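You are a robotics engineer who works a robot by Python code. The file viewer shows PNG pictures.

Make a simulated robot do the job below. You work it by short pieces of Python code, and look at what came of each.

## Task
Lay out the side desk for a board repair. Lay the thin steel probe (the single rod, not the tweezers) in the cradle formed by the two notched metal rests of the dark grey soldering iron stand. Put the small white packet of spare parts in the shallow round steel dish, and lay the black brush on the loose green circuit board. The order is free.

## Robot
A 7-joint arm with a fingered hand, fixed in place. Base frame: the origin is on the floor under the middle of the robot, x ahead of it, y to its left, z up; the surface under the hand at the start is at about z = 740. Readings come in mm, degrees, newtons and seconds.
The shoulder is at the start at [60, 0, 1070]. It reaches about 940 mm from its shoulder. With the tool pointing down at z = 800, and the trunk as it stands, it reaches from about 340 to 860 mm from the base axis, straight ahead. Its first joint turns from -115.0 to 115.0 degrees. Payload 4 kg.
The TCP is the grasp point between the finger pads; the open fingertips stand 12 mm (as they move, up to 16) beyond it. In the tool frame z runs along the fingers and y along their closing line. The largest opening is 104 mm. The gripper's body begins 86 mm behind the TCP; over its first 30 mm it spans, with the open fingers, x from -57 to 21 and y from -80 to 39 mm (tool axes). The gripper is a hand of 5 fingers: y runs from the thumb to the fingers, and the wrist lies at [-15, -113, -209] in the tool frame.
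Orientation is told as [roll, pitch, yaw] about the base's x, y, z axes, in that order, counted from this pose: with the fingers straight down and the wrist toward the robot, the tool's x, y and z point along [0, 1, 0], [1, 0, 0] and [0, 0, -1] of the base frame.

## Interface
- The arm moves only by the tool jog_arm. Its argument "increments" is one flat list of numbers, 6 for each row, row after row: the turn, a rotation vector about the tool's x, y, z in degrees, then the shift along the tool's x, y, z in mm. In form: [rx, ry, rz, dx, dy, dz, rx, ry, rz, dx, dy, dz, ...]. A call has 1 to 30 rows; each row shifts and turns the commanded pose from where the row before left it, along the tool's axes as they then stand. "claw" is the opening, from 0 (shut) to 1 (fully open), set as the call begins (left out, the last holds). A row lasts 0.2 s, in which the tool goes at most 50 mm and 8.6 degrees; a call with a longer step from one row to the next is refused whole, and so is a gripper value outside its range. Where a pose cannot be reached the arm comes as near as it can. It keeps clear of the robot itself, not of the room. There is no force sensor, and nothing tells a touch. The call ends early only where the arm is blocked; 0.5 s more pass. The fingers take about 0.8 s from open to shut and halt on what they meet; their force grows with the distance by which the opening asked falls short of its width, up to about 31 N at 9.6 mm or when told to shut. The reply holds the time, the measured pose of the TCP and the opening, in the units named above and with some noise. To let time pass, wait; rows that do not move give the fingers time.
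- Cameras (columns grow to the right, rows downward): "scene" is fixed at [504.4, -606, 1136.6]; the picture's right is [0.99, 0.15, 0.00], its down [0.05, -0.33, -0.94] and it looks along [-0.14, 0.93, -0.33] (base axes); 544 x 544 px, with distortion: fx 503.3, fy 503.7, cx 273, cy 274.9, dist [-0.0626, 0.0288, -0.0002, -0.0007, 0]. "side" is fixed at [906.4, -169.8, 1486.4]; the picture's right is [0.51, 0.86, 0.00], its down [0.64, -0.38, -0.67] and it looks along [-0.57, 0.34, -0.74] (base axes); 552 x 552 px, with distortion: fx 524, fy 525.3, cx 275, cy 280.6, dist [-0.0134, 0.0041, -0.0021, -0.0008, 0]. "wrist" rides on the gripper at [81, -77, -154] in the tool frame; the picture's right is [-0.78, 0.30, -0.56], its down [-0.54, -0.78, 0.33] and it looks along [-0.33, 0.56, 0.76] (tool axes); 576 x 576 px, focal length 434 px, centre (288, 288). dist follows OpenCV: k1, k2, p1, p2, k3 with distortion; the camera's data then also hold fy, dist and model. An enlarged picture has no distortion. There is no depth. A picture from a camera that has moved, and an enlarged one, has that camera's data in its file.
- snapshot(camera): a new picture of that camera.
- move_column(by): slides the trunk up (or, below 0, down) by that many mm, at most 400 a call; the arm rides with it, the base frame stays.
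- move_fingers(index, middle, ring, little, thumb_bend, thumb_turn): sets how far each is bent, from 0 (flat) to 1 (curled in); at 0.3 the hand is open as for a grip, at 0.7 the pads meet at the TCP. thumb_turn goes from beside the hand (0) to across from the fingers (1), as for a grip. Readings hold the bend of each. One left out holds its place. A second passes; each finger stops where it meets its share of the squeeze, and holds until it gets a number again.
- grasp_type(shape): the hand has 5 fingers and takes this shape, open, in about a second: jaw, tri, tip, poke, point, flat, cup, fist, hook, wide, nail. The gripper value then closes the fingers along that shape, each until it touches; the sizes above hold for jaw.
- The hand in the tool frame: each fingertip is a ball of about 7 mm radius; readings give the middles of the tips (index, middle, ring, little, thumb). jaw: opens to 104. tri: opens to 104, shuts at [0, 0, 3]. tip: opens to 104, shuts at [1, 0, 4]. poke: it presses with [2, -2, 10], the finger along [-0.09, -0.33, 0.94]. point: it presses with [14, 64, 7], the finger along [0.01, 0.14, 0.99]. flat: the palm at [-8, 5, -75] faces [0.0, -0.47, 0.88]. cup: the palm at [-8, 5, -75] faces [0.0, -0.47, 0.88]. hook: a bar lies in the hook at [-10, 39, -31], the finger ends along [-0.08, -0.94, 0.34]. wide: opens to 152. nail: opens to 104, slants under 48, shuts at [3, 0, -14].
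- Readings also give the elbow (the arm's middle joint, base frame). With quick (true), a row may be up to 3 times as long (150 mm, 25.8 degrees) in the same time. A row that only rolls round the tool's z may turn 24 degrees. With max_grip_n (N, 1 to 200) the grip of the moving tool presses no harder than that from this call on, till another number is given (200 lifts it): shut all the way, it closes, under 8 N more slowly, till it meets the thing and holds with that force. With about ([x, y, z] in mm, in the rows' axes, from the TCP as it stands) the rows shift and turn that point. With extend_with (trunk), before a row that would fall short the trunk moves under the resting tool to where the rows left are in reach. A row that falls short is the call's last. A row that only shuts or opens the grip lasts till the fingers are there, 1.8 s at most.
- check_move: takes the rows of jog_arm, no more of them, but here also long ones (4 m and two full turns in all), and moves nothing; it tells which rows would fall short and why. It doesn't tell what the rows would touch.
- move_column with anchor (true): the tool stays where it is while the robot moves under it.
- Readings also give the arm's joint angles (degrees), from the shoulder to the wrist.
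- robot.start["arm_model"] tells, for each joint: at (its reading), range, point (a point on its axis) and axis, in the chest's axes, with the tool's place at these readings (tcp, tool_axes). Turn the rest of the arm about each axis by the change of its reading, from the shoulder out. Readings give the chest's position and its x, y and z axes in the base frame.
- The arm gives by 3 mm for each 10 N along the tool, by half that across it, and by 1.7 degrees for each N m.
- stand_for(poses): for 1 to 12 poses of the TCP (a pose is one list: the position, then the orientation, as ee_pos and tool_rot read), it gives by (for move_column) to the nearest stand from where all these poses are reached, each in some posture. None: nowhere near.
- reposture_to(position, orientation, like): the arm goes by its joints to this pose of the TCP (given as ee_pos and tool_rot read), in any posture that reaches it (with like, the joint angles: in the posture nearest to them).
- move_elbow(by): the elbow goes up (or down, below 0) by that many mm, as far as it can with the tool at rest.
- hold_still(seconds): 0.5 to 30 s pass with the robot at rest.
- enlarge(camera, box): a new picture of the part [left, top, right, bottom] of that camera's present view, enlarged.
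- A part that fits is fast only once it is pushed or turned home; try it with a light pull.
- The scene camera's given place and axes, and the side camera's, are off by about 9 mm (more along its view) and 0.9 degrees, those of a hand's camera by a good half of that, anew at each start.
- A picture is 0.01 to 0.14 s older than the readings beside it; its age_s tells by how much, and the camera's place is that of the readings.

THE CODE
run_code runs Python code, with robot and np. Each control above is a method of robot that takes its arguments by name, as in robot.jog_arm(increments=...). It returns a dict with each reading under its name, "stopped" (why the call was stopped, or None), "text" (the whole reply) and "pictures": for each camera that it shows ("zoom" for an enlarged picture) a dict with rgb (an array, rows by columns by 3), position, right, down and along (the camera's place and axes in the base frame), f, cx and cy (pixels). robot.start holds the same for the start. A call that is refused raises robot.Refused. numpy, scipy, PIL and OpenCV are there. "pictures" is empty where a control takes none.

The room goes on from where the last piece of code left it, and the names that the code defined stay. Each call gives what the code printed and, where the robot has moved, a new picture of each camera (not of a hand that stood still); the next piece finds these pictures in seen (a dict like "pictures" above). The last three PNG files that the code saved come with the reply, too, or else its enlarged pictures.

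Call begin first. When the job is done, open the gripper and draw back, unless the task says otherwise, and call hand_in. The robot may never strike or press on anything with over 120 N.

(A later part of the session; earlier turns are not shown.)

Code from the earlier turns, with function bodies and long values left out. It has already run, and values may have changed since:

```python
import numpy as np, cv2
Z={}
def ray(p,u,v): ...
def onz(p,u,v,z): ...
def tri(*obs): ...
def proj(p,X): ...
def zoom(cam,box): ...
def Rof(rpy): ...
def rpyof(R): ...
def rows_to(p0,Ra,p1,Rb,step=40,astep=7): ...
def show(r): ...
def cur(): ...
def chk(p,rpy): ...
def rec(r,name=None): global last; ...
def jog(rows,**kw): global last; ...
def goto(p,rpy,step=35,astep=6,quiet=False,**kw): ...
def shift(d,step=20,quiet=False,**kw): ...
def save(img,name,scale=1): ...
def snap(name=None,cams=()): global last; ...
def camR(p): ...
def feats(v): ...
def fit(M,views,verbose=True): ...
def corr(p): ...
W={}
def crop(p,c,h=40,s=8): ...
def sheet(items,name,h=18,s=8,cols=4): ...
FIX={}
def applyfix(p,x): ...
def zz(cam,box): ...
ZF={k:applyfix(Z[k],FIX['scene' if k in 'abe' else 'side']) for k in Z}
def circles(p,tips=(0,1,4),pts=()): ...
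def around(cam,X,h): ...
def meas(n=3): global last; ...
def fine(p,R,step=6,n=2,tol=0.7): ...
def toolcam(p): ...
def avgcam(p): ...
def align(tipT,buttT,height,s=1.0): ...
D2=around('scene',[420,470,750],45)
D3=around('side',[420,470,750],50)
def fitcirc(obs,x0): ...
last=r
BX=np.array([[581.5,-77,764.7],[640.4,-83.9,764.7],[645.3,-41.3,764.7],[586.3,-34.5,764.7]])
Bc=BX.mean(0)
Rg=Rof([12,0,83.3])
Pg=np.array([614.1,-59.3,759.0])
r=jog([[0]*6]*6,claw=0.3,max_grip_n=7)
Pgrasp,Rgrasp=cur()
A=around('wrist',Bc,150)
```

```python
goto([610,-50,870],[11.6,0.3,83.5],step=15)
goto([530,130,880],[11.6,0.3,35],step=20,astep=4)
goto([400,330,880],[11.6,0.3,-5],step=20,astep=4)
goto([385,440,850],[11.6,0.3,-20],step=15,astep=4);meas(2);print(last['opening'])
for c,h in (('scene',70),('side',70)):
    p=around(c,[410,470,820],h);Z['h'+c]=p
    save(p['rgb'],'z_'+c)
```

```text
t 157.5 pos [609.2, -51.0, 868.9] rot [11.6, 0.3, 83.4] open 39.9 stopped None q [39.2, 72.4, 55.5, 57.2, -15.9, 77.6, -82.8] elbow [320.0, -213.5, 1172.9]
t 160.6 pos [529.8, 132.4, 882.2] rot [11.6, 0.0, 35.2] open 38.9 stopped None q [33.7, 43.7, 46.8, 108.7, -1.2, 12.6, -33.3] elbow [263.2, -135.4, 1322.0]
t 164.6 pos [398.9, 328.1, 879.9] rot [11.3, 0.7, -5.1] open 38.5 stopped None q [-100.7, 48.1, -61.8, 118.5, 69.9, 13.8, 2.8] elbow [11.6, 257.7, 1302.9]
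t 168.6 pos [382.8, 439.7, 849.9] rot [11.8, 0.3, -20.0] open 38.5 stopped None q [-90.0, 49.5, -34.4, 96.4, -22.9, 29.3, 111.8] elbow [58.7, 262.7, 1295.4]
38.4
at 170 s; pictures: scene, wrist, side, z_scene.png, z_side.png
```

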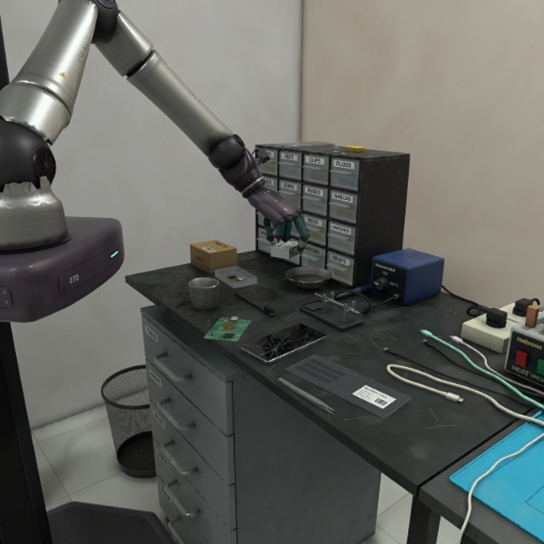

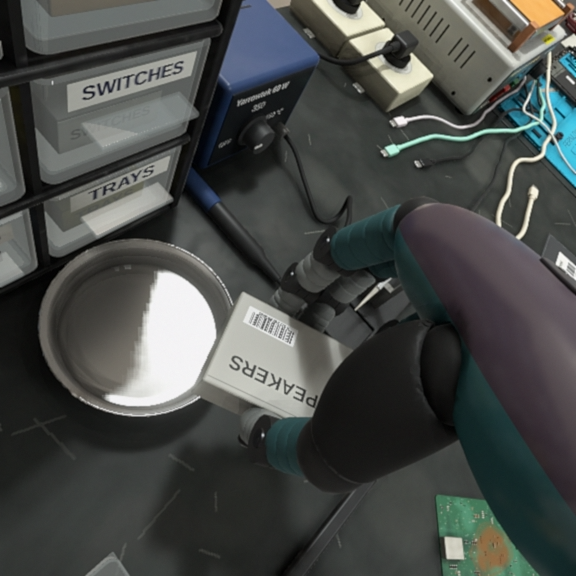

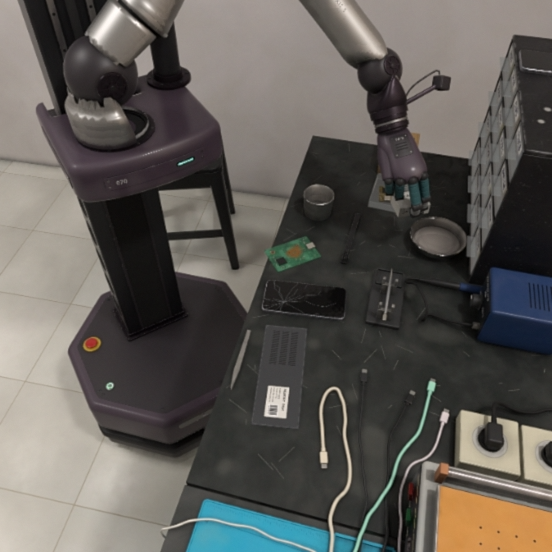

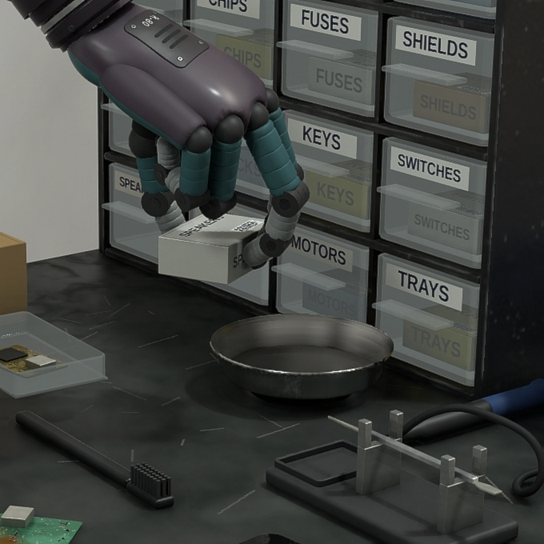

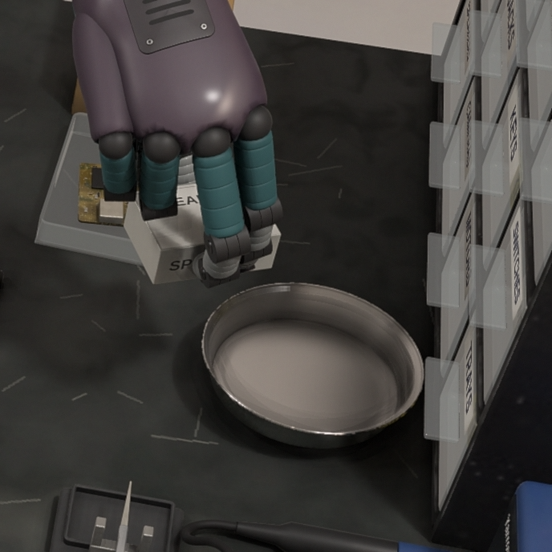

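```python
D4=avgcam(corr(seen['wrist']))
print(fitcirc([(D2,[(158,205),(444,212),(300,164),(300,256),(200,238),(400,245)]),(D3,[(195,210),(506,255),(320,127),(385,337),(240,290),(230,150),(450,170),(470,312)]),(D4,[(39,325),(135,239),(135,415),(70,391),(200,262),(70,262)])],[430,490,765,55]))
Rp=Rof([11.6,0.3,-20]);Dc=np.array([428,493,0.]);ey=np.array([np.cos(np.radians(-20)),np.sin(np.radians(-20)),0]);ex=np.array([-ey[1],ey[0],0])
Pp=Dc-4.5*ey-2*ex
goto(Pp-20*ex+[0,0,812],Rp,step=12)
fine(Pp+[0,0,793],Rp,step=7,n=2);print(last['opening'])
for c,h in (('wrist',200),('scene',45),('side',60)):
    p=around(c,[428,493,780],h);Z['h'+c]=p
    save(p['rgb'],'z_'+c)
```

```text
(array([427.7, 492.9, 769.8,  54.4]), array([-0.1,  0.7, -0.5,  0.3, -0.3,  0.1,  0.4,  0.5,  0. , -0.5,  0.1,  0.3, -0.6, -0.9, -0. ,  0.5, -0.3,  0. , -0.6,  0.3]))
t 171.6 pos [417.8, 473.9, 812.5] rot [11.8, 0.4, -19.9] open 38.5 stopped None q [-83.8, 58.1, -31.3, 85.5, -20.9, 30.0, 109.9] elbow [92.1, 294.7, 1254.4]
at [424.1 491.9 794.2] [ 11.6   0.2 -20. ] err [ 1.  -0.8  1.2]
39.5
at 176 s; pictures: scene, wrist, side, z_wrist.png, z_scene.png, z_side.png
```

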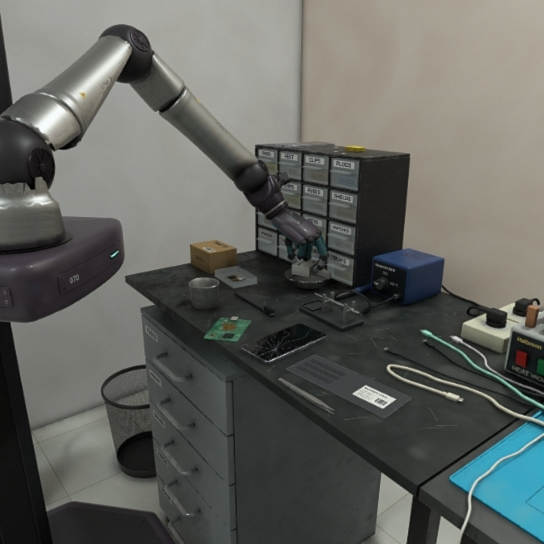

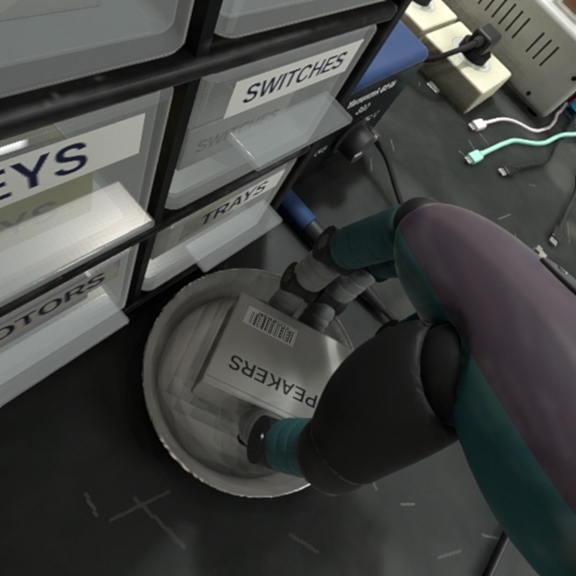

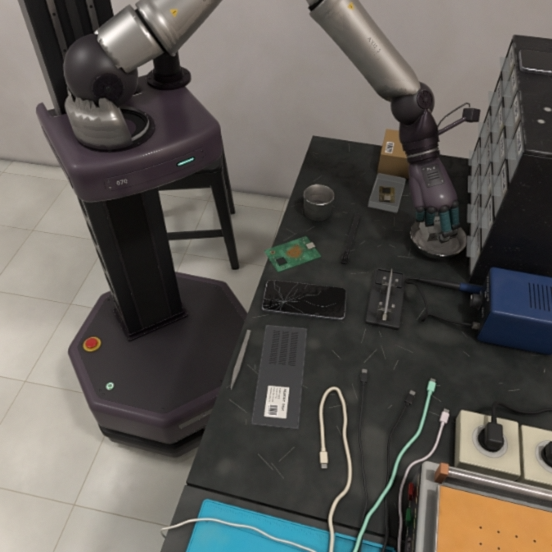

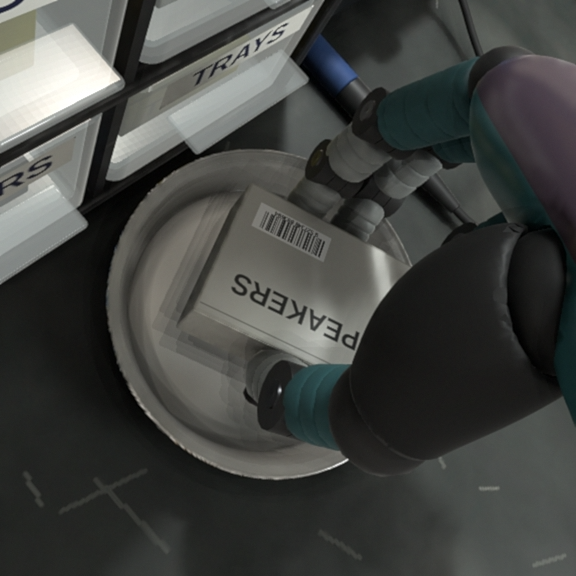

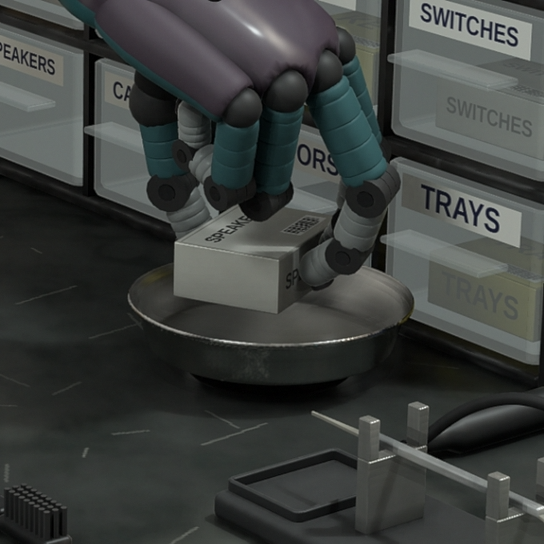

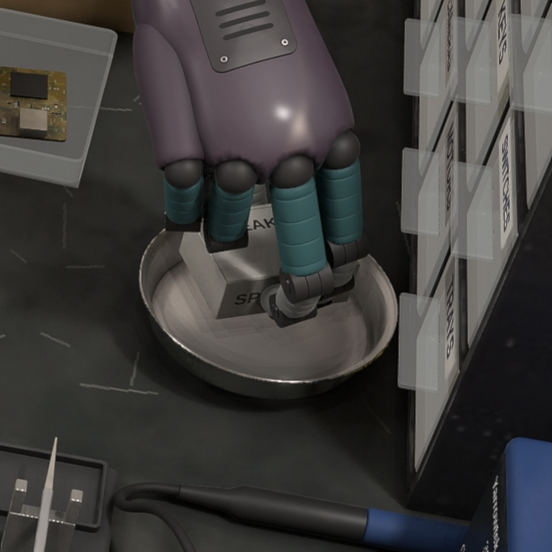

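```python
X,e=tri((Z['hscene'],276,313),(Z['hside'],218,319));print(X,e,cur()[0])
fine(Pp+[0,0,770],Rp,step=4,n=1);print(last['opening'],last['fingertips'])
for c,h in (('wrist',200),('scene',40),('side',50)):
    p=around(c,[428,493,770],h);Z['h'+c]=p
    save(p['rgb'],'z_'+c)
```

```text
[433.1 458.  775.7] [0.2 0.2] [424.1 491.9 794.2]
at [421.9 494.4 770.1] [ 11.9   0.2 -20. ] err [-1.2  1.7  0.1]
39.8 [[  9.2  26.    4.3]
 [ -7.3  25.5   3.9]
 [-26.3  -4.1 -66.4]
 [-36.7  -5.2 -70.3]
 [ -0.4 -27.8   2.5]]
at 180 s; pictures: scene, wrist, side, z_wrist.png, z_scene.png, z_side.png
```

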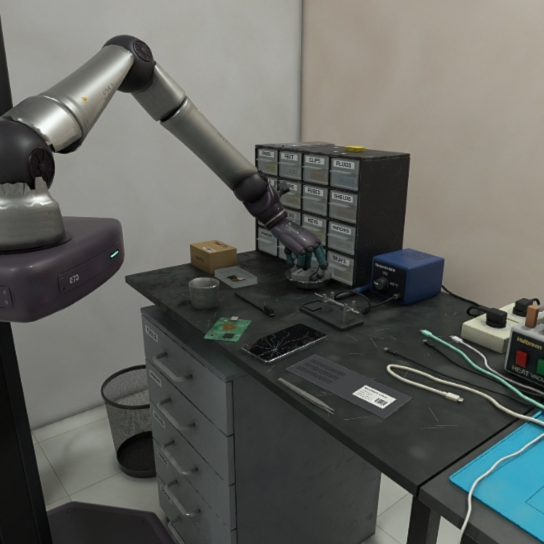

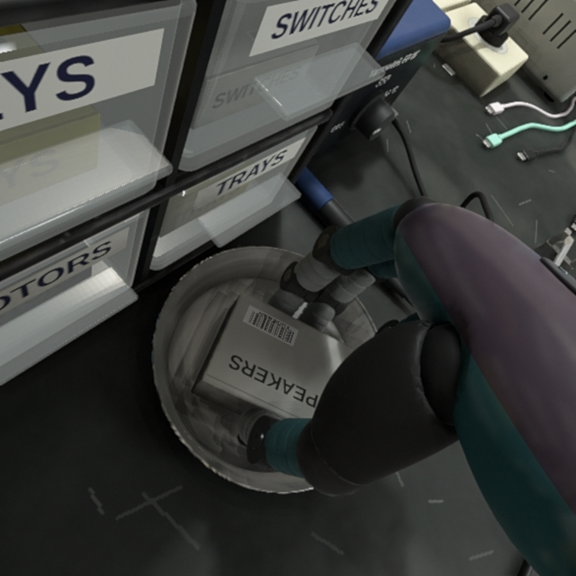

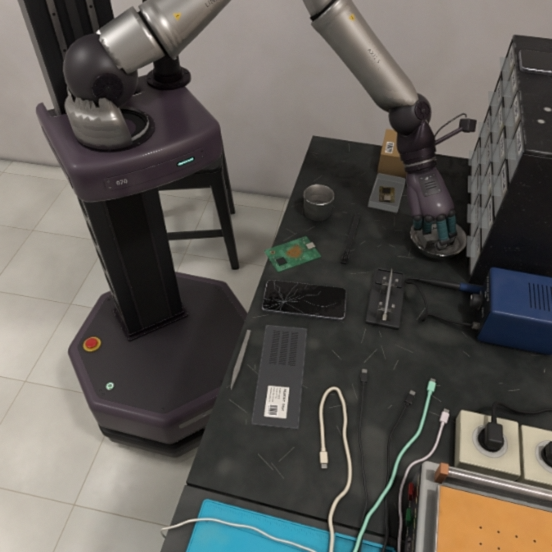

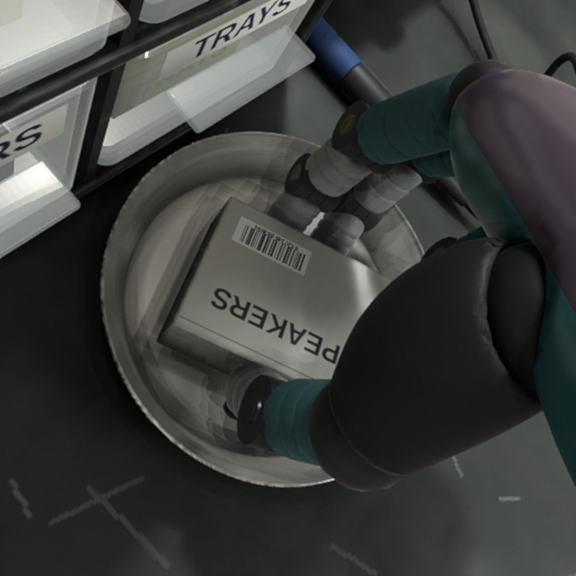

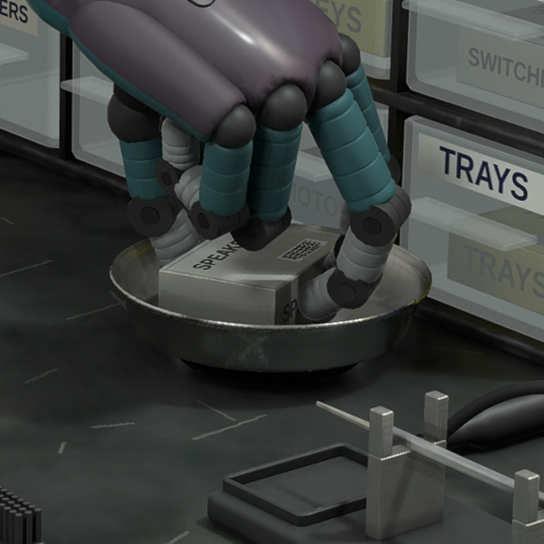

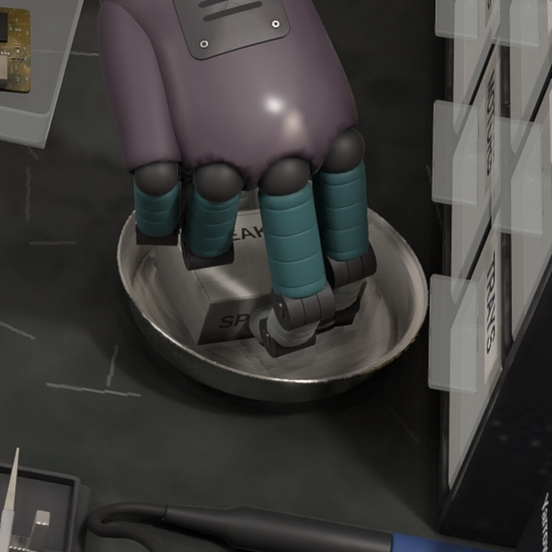

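```python
def gray(p): return cv2.cvtColor(np.ascontiguousarray(p['rgb']).astype(np.uint8),cv2.COLOR_RGB2GRAY).astype(np.float32)
def track(a,b,box,m=14):
    x0,y0,x1,y1=box;t=gray(a)[y0:y1,x0:x1];s=gray(b)[y0-m:y1+m,x0-m:x1+m]
    r=cv2.matchTemplate(s,t,cv2.TM_CCOEFF_NORMED);_,mx,_,(x,y)=cv2.minMaxLoc(r)
    def sub(v,i): 
        return 0 if i<1 or i>len(v)-2 else 0.5*(v[i-1]-v[i+1])/(v[i-1]-2*v[i]+v[i+1])
    return round(float(x+sub(r[y],x)-m),2),round(float(y+sub(r[:,x],y)-m),2),round(mx,2)
ref=zoom('wrist',[180,270,380,470]);save(ref['rgb'],'a')
Rc=cur()[1]
for i in range(3):
    jog([[0,0,0]+list(Rc.T@np.array([0,0,-1.3]))]);m=meas(2)
    p=zoom('wrist',[180,270,380,470]);t=track(ref,p,(130,235,260,320));t2=track(ref,p,(180,100,330,210));print(m,t,t2,last['fingertips'][[0,1,4]].ravel())
    if abs(t[0])+abs(t[1])>2.0: break
save(p['rgb'],'b')
```

```text
(array([422. , 494.7, 769.8]), array([ 11.9,   0.2, -20. ])) (2.42, 0.83, 0.99) (1.98, 0.26, 0.99) [  9.2  26.    4.3  -7.9  26.    3.   -0.1 -27.3   2.4]
at 181 s; pictures: scene, wrist, side, a.png, b.png
```

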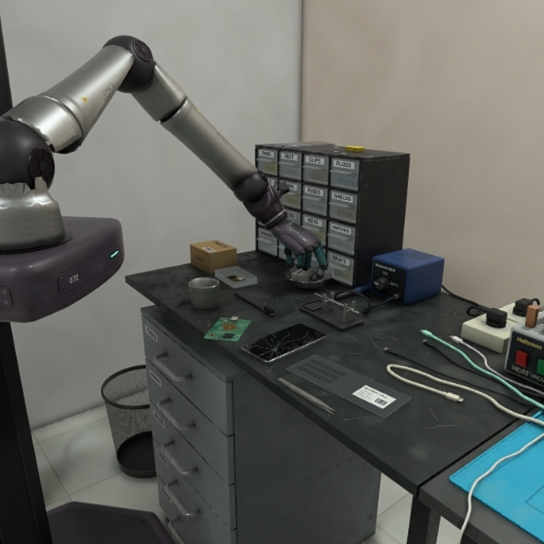

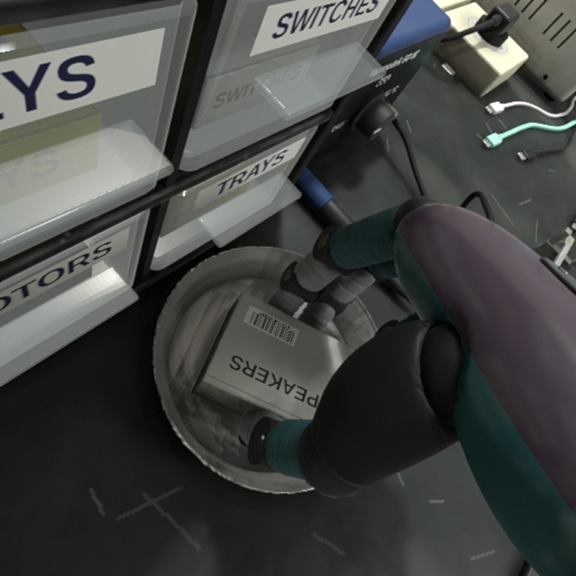

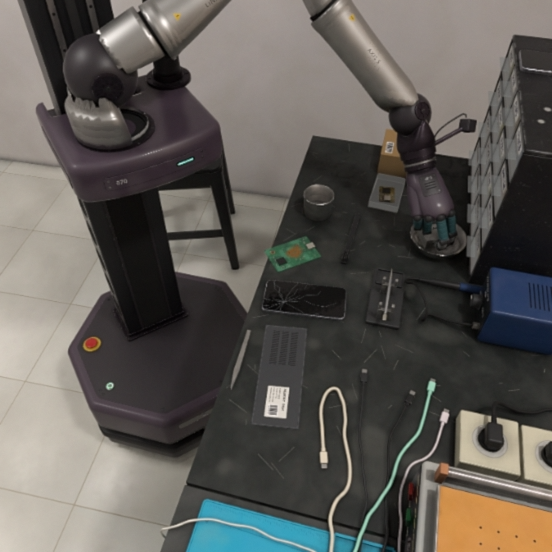

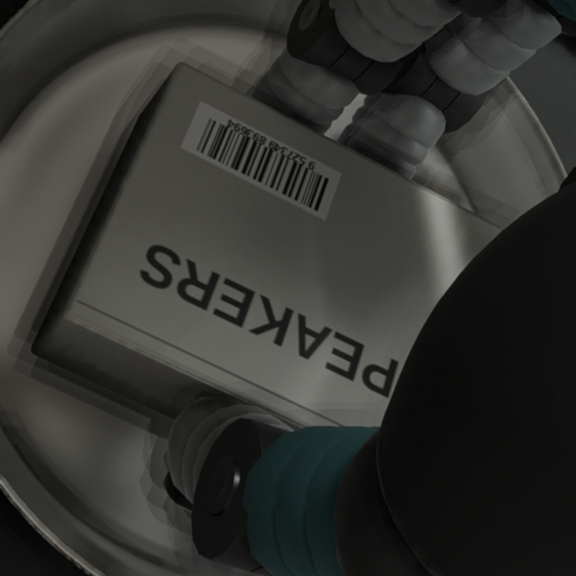

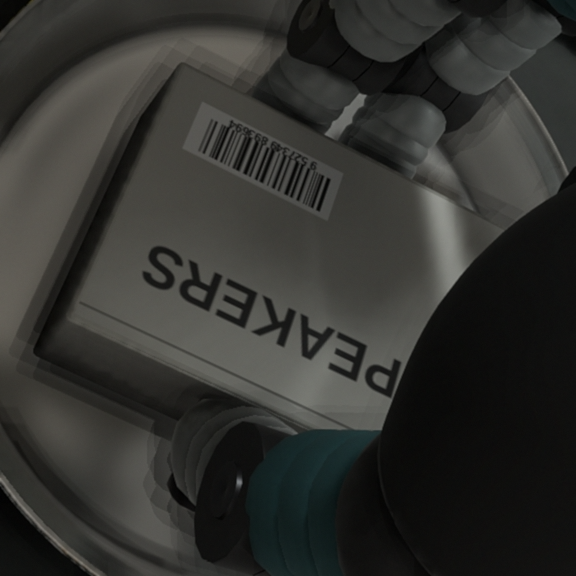

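```python
jog([[0,0,0]+list(Rc.T@np.array([0,0,1.0]))])
r=jog([[0]*6]*4,claw=0.43);print(r['opening'])
r=jog([[0]*6]*3,claw=0.48);meas(1);print(last['opening'],last['fingertips'])
save(zoom('wrist',[130,220,430,520])['rgb'],'a')
shift([0,0,32],step=5)
goto([380,430,860],[11.6,0.3,-20],step=15)
save(around('scene',[428,493,770],40)['rgb'],'b');save(around('side',[428,493,770],45)['rgb'],'c')
```

```text
43.9
49.2 [[  9.5  31.9   3.7]
 [ -8.1  31.3   3.9]
 [-26.1  -6.3 -54.8]
 [-36.2  -7.4 -62.5]
 [  0.5 -32.6   3.2]]
t 186.5 pos [423.2, 493.3, 800.0] rot [11.7, 0.2, -19.9] open 49.2 stopped None q [-82.8, 61.3, -30.5, 80.3, -19.5, 32.2, 109.3] elbow [99.6, 303.6, 1238.3]
t 188.3 pos [381.4, 430.3, 862.7] rot [11.3, 0.4, -20.3] open 49.2 stopped None q [-91.0, 47.3, -35.7, 98.2, -21.9, 30.1, 110.1] elbow [56.7, 256.6, 1305.0]
at 188 s; pictures: scene, wrist, side, a.png, b.png, c.png
```

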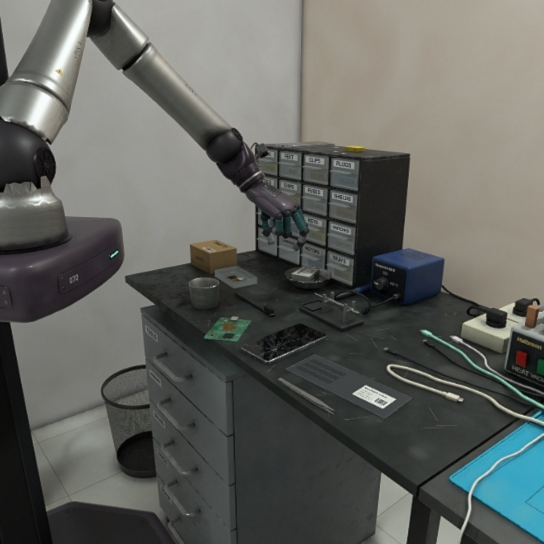

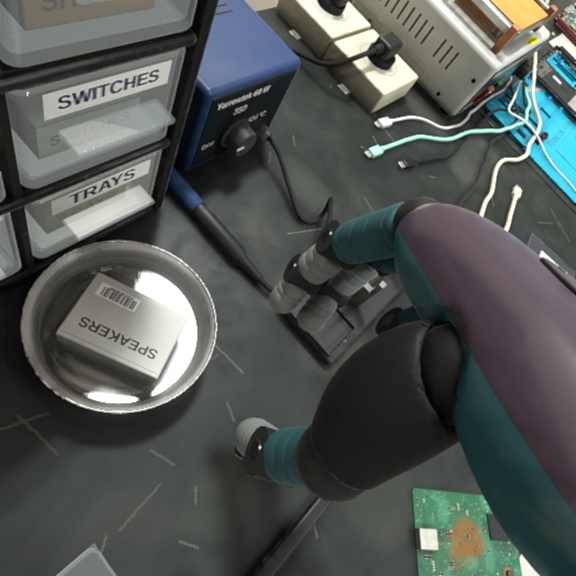

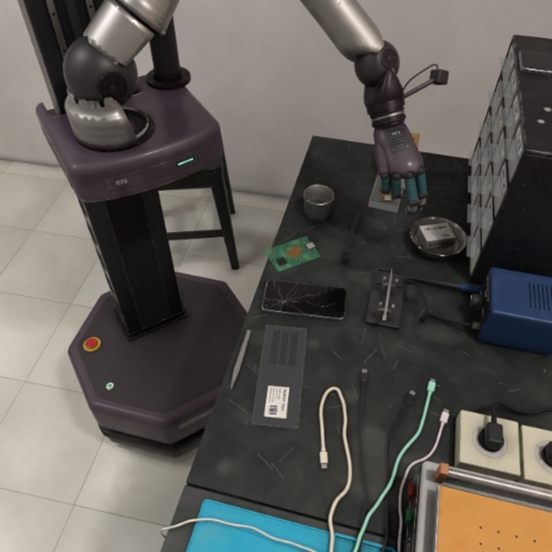

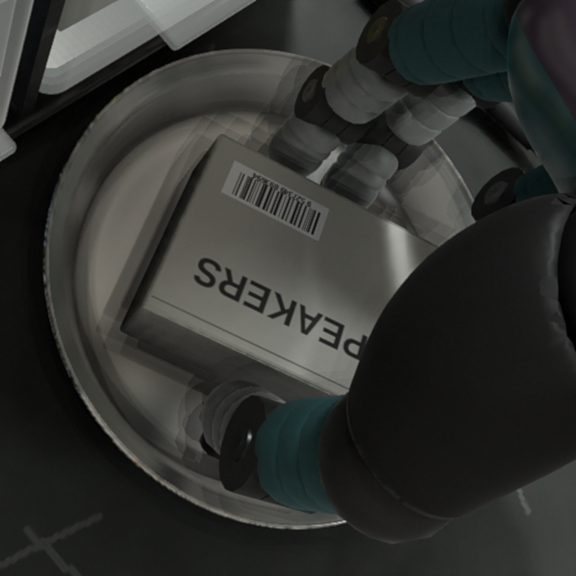

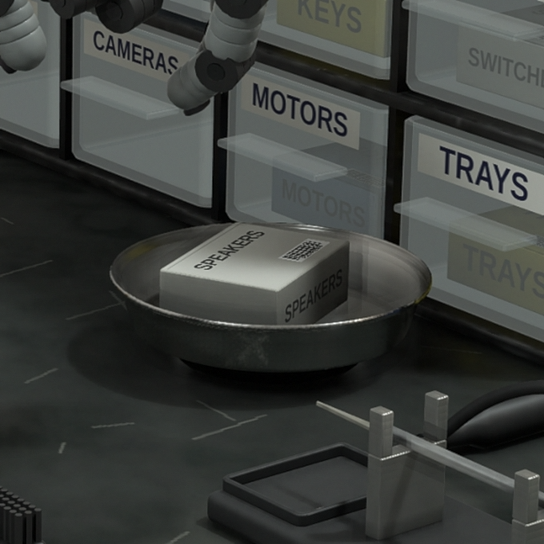

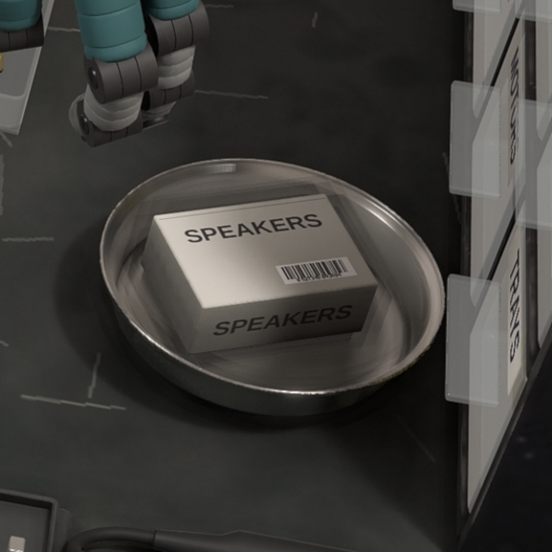

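```python
goto([345,365,850],[0,0,20],step=25);goto([350,370,830],[0,0,42.7],step=25,claw=0.9);meas()
B1=avgcam(corr(robot.snapshot(camera='wrist')['pictures']['wrist']));save(B1['rgb'],'a')
B2=around('scene',[325,355,745],32);save(B2['rgb'],'b')
goto([330,250,830],[0,0,30],step=25);meas()
B3=avgcam(corr(robot.snapshot(camera='wrist')['pictures']['wrist']))
B4=avgcam(around('wrist',[301,232,742],140));save(B4['rgb'],'c')
```

```text
t 190.3 pos [342.0, 364.6, 847.3] rot [0.0, -0.4, 20.1] open 49.2 stopped None q [-94.1, 40.5, -40.8, 118.6, -42.3, 1.6, 89.0] elbow [45.8, 227.4, 1335.4]
t 191.6 pos [350.1, 369.5, 832.0] rot [0.0, 0.3, 42.6] open 95.2 stopped None q [-88.5, 44.5, -43.1, 119.1, -52.9, -20.0, 78.2] elbow [64.9, 245.8, 1319.6]
t 194.6 pos [329.5, 251.7, 830.9] rot [0.2, 0.1, 30.1] open 95.2 stopped None q [-95.6, 45.0, -55.5, 137.3, -38.8, -29.0, 71.9] elbow [35.7, 247.3, 1319.3]
at 196 s; pictures: scene, wrist, side, a.png, b.png, c.png
```

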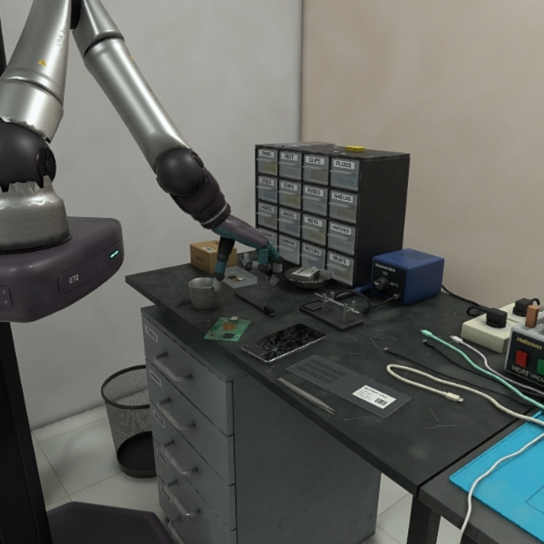

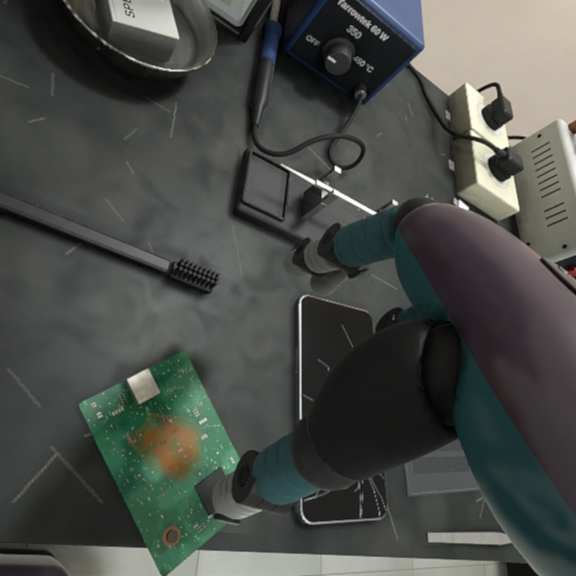

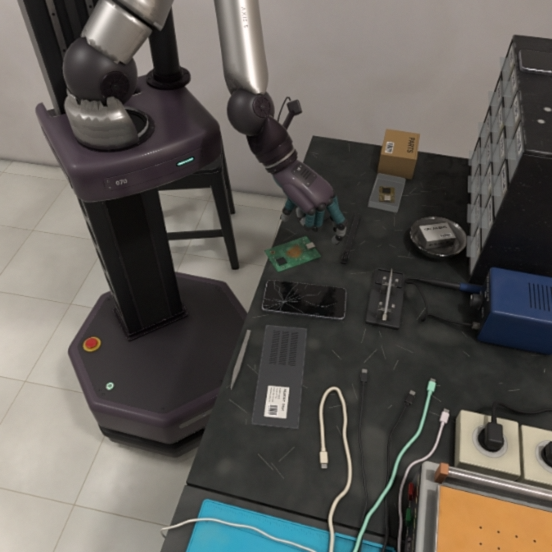

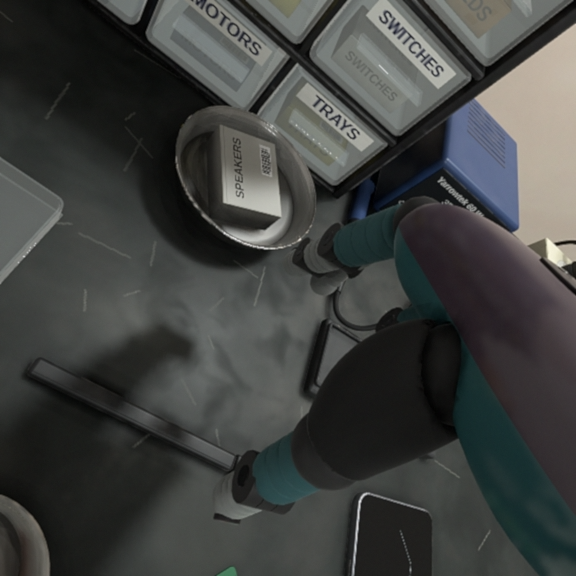

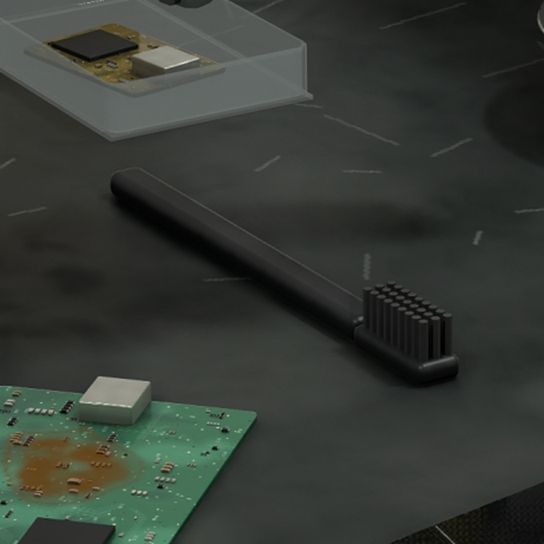

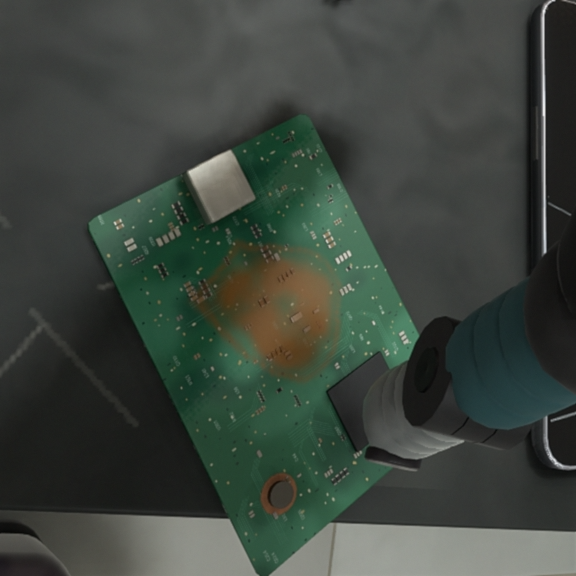

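```python
def ortho(p,x0,x1,y0,y1,z,s=4,gamma=0.7):
    xs=np.arange(x0,x1,1/s);ys=np.arange(y1,y0,-1/s)
    X,Y=np.meshgrid(xs,ys);D=np.stack([X,Y,np.full_like(X,z)],-1)-p['position']
    a=D@p['along'];u=p['cx']+p['f']*(D@p['right'])/a;v=p['cy']+p['f']*(D@p['down'])/a
    im=cv2.remap(np.ascontiguousarray(p['rgb']).astype(np.uint8),u.astype(np.float32),v.astype(np.float32),cv2.INTER_CUBIC)
    im=(255*(im/255.)**gamma).astype(np.uint8)
    for x in range(int(np.ceil(x0/20))*20,int(x1),20):
        cv2.putText(im,str(x),(int((x-x0)*s)-10,12),0,0.35,(255,255,0),1)
        for y in range(int(np.ceil(y0/20))*20,int(y1),20):
            cv2.drawMarker(im,(int((x-x0)*s),int((y1-y)*s)),(255,255,0),cv2.MARKER_CROSS,5,1)
    for y in range(int(np.ceil(y0/20))*20,int(y1),20): cv2.putText(im,str(y),(0,int((y1-y)*s)+4),0,0.35,(255,255,0),1)
    return im
save(ortho(W['v2'],190,420,130,400,742.5,s=3.5),'a')
save(np.hstack([ortho(W['v1'],250,400,280,430,747,s=4),ortho(B1,250,400,280,430,747,s=4)]),'b')
save(np.hstack([ortho(B3,250,400,280,430,747,s=4),ortho(ZF['c'],250,400,280,430,747,s=4)]),'c')
print(fitcirc([(ZF['c'],[(222,92),(364,90),(293,45),(293,136)]),(ZF['b'],[(43,163),(195,158),(120,137),(120,187)])],[240,335,790,32]))
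print(tri((B1,33,367),(B2,120,175)))
```

```text
(array([223.8, 342.9, 790.1,  31.8]), array([ 0.3,  0.1,  0.2, -0.4, -0.2,  0.1, -0.5, -0.1]))
(array([273.7, 411.9, 744.9]), array([0., 0.]))
at 196 s; pictures: a.png, b.png, c.png
```

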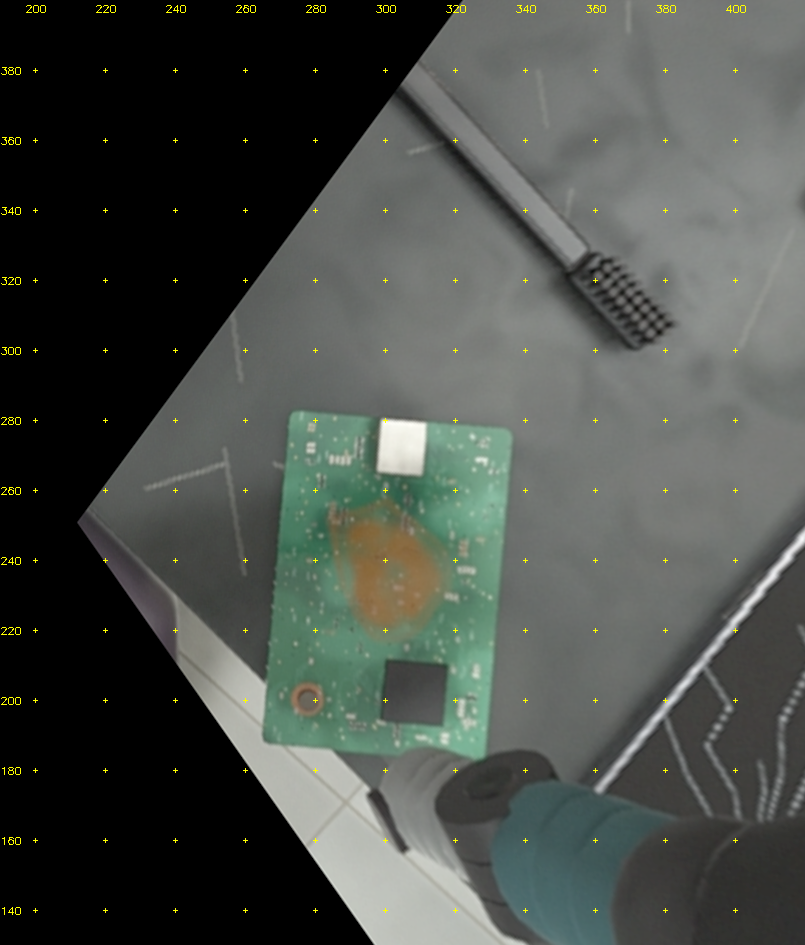

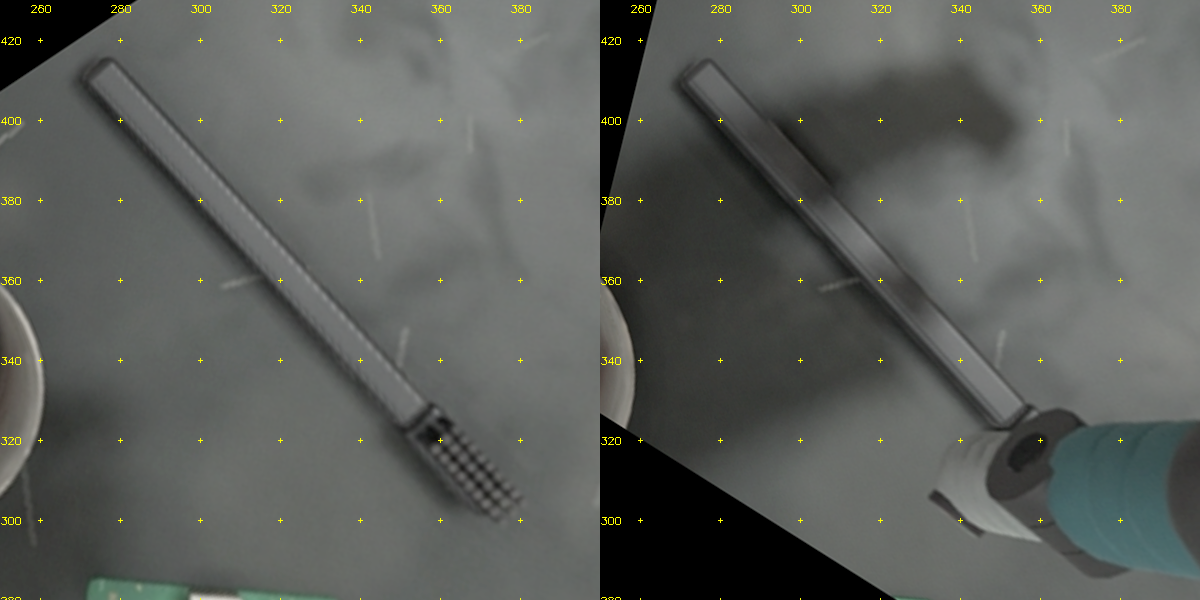

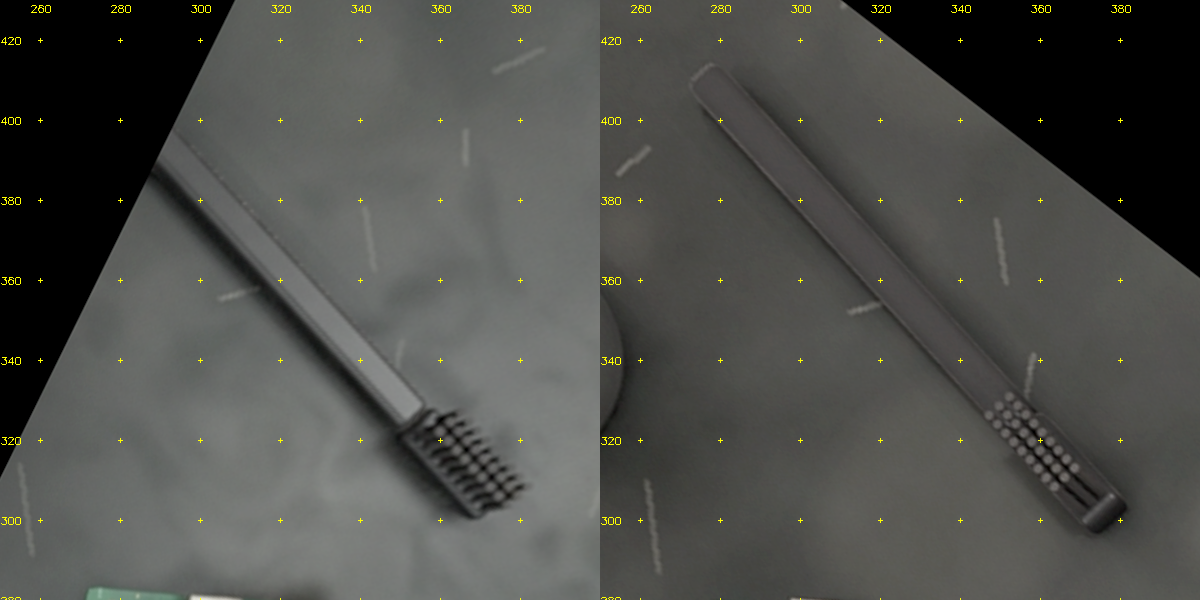

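```python
print(robot.stand_for(poses=[[329,352,734,0,0,42.6],[310,234,736,0,0,43]])['text'])
print(chk([310,234,736],[0,0,43]))
goto([329,352,810],[0,0,42.6],step=25)
last=robot.grasp_type(shape='nail')
jog([[0]*6]*3,claw=0.21,max_grip_n=5);meas(2);print(last['opening'],last['fingertips'])
Rg=Rof([0,0,42.6]);Gb=np.array([327.0,354.3,744])
mid=(last['fingertips'][0]+last['fingertips'][4])/2;print(mid)
Pg=Gb-Rg@np.array([mid[0],mid[1],0]);Pg[2]=752
fine(Pg,Rg,step=10);show(last)
BE=[np.array([273.5,412.5,747]),np.array([354,325,747]),Gb+[0,0,3]]
for c,h in (('wrist',130),('scene',36),('side',45)):
    p=around(c,Gb+[0,0,10],h);Z['h'+c]=p
    save((255*(circles(p,tips=(0,4),pts=BE)/255.)**0.7),'z_'+c)
```

```text
by: 0.0
every row is in reach
fingertips at the last pose, as now bent (base frame): [[344.0, 277.0, 731.0], [356.0, 264.0, 731.0], [322.0, 210.0, 790.0], [329.0, 202.0, 797.0], [270.0, 196.0, 732.0]]
t 197.6 pos [329.9, 350.1, 808.9] rot [-0.1, 0.1, 42.5] open 95.2 stopped None q [-93.9, 49.7, -47.1, 123.7, -43.3, -26.2, 73.6] elbow [39.5, 267.2, 1293.8]
22.4 [[  2.9  17.8 -13.3]
 [ -9.7  -4.  -47.2]
 [-26.1  -6.3 -54.8]
 [-36.2  -7.4 -62.5]
 [  2.5 -19.2 -14.2]]
[  2.7  -0.7 -13.8]
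at [328.6 352.3 752.6] [ 0.  -0.1 42.5] err [-0.7 -0.5  0.6]
t 207.3 pos [328.6 352.3 752.6] rot [ 0.  -0.1 42.5] open 22.4 stopped None q [-94.0, 62.3, -45.1, 121.0, -32.2, -32.9, 71.2] elbow [39.0, 305.5, 1234.3]
at 207 s; pictures: scene, wrist, side, z_wrist.png, z_scene.png, z_side.png
```

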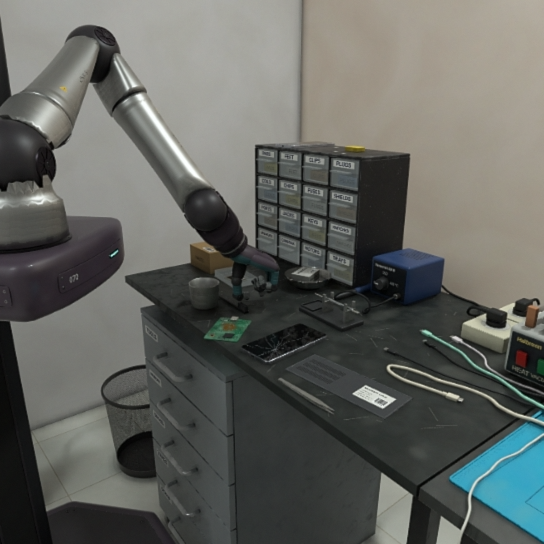

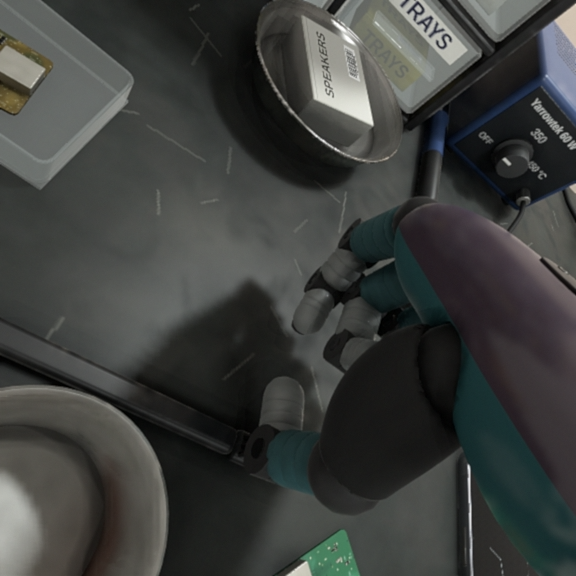

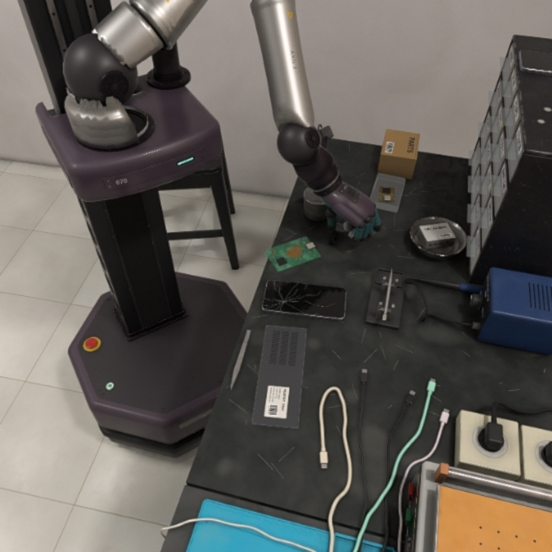

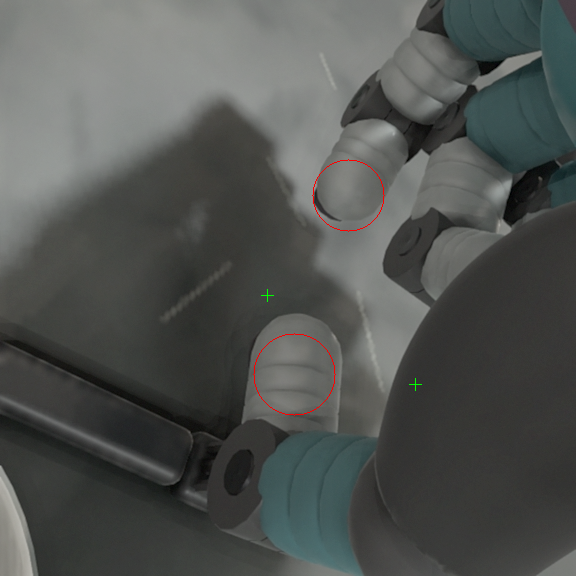

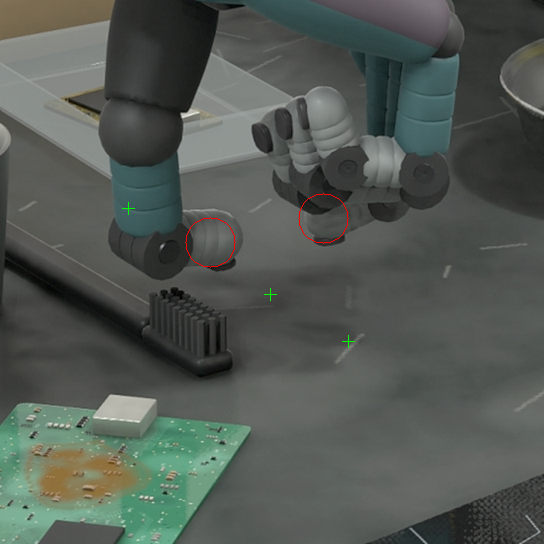

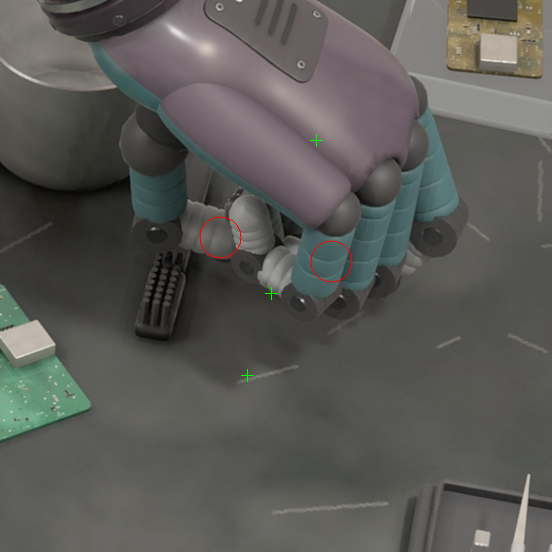

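```python
shift([0,0,70],step=12)
goto([335,340,835],[0,0,35],step=20,claw=0.9);meas()
B5=avgcam(corr(robot.snapshot(camera='wrist')['pictures']['wrist']))
sc=applyfix(zoom('scene',[180,250,290,360]),FIX['scene']);sd=applyfix(zoom('side',[255,175,375,295]),FIX['side'])
save(np.hstack([Z['b']['rgb'],sc['rgb']]),'a');save(np.hstack([Z['c']['rgb'],sd['rgb']]),'b')
save(ortho(B5,190,400,260,450,747,s=4),'c')
```

```text
t 209.0 pos [329.2, 352.9, 823.4] rot [0.0, 0.0, 42.5] open 22.4 stopped None q [-94.0, 46.7, -47.0, 123.8, -45.8, -23.9, 74.6] elbow [42.8, 254.1, 1310.9]
t 209.9 pos [334.3, 340.1, 835.0] rot [-0.1, 0.0, 35.3] open 92.4 stopped None q [-94.6, 43.5, -47.2, 125.0, -44.6, -17.9, 77.7] elbow [40.4, 239.5, 1328.3]
at 211 s; pictures: scene, wrist, side, a.png, b.png, c.png
```

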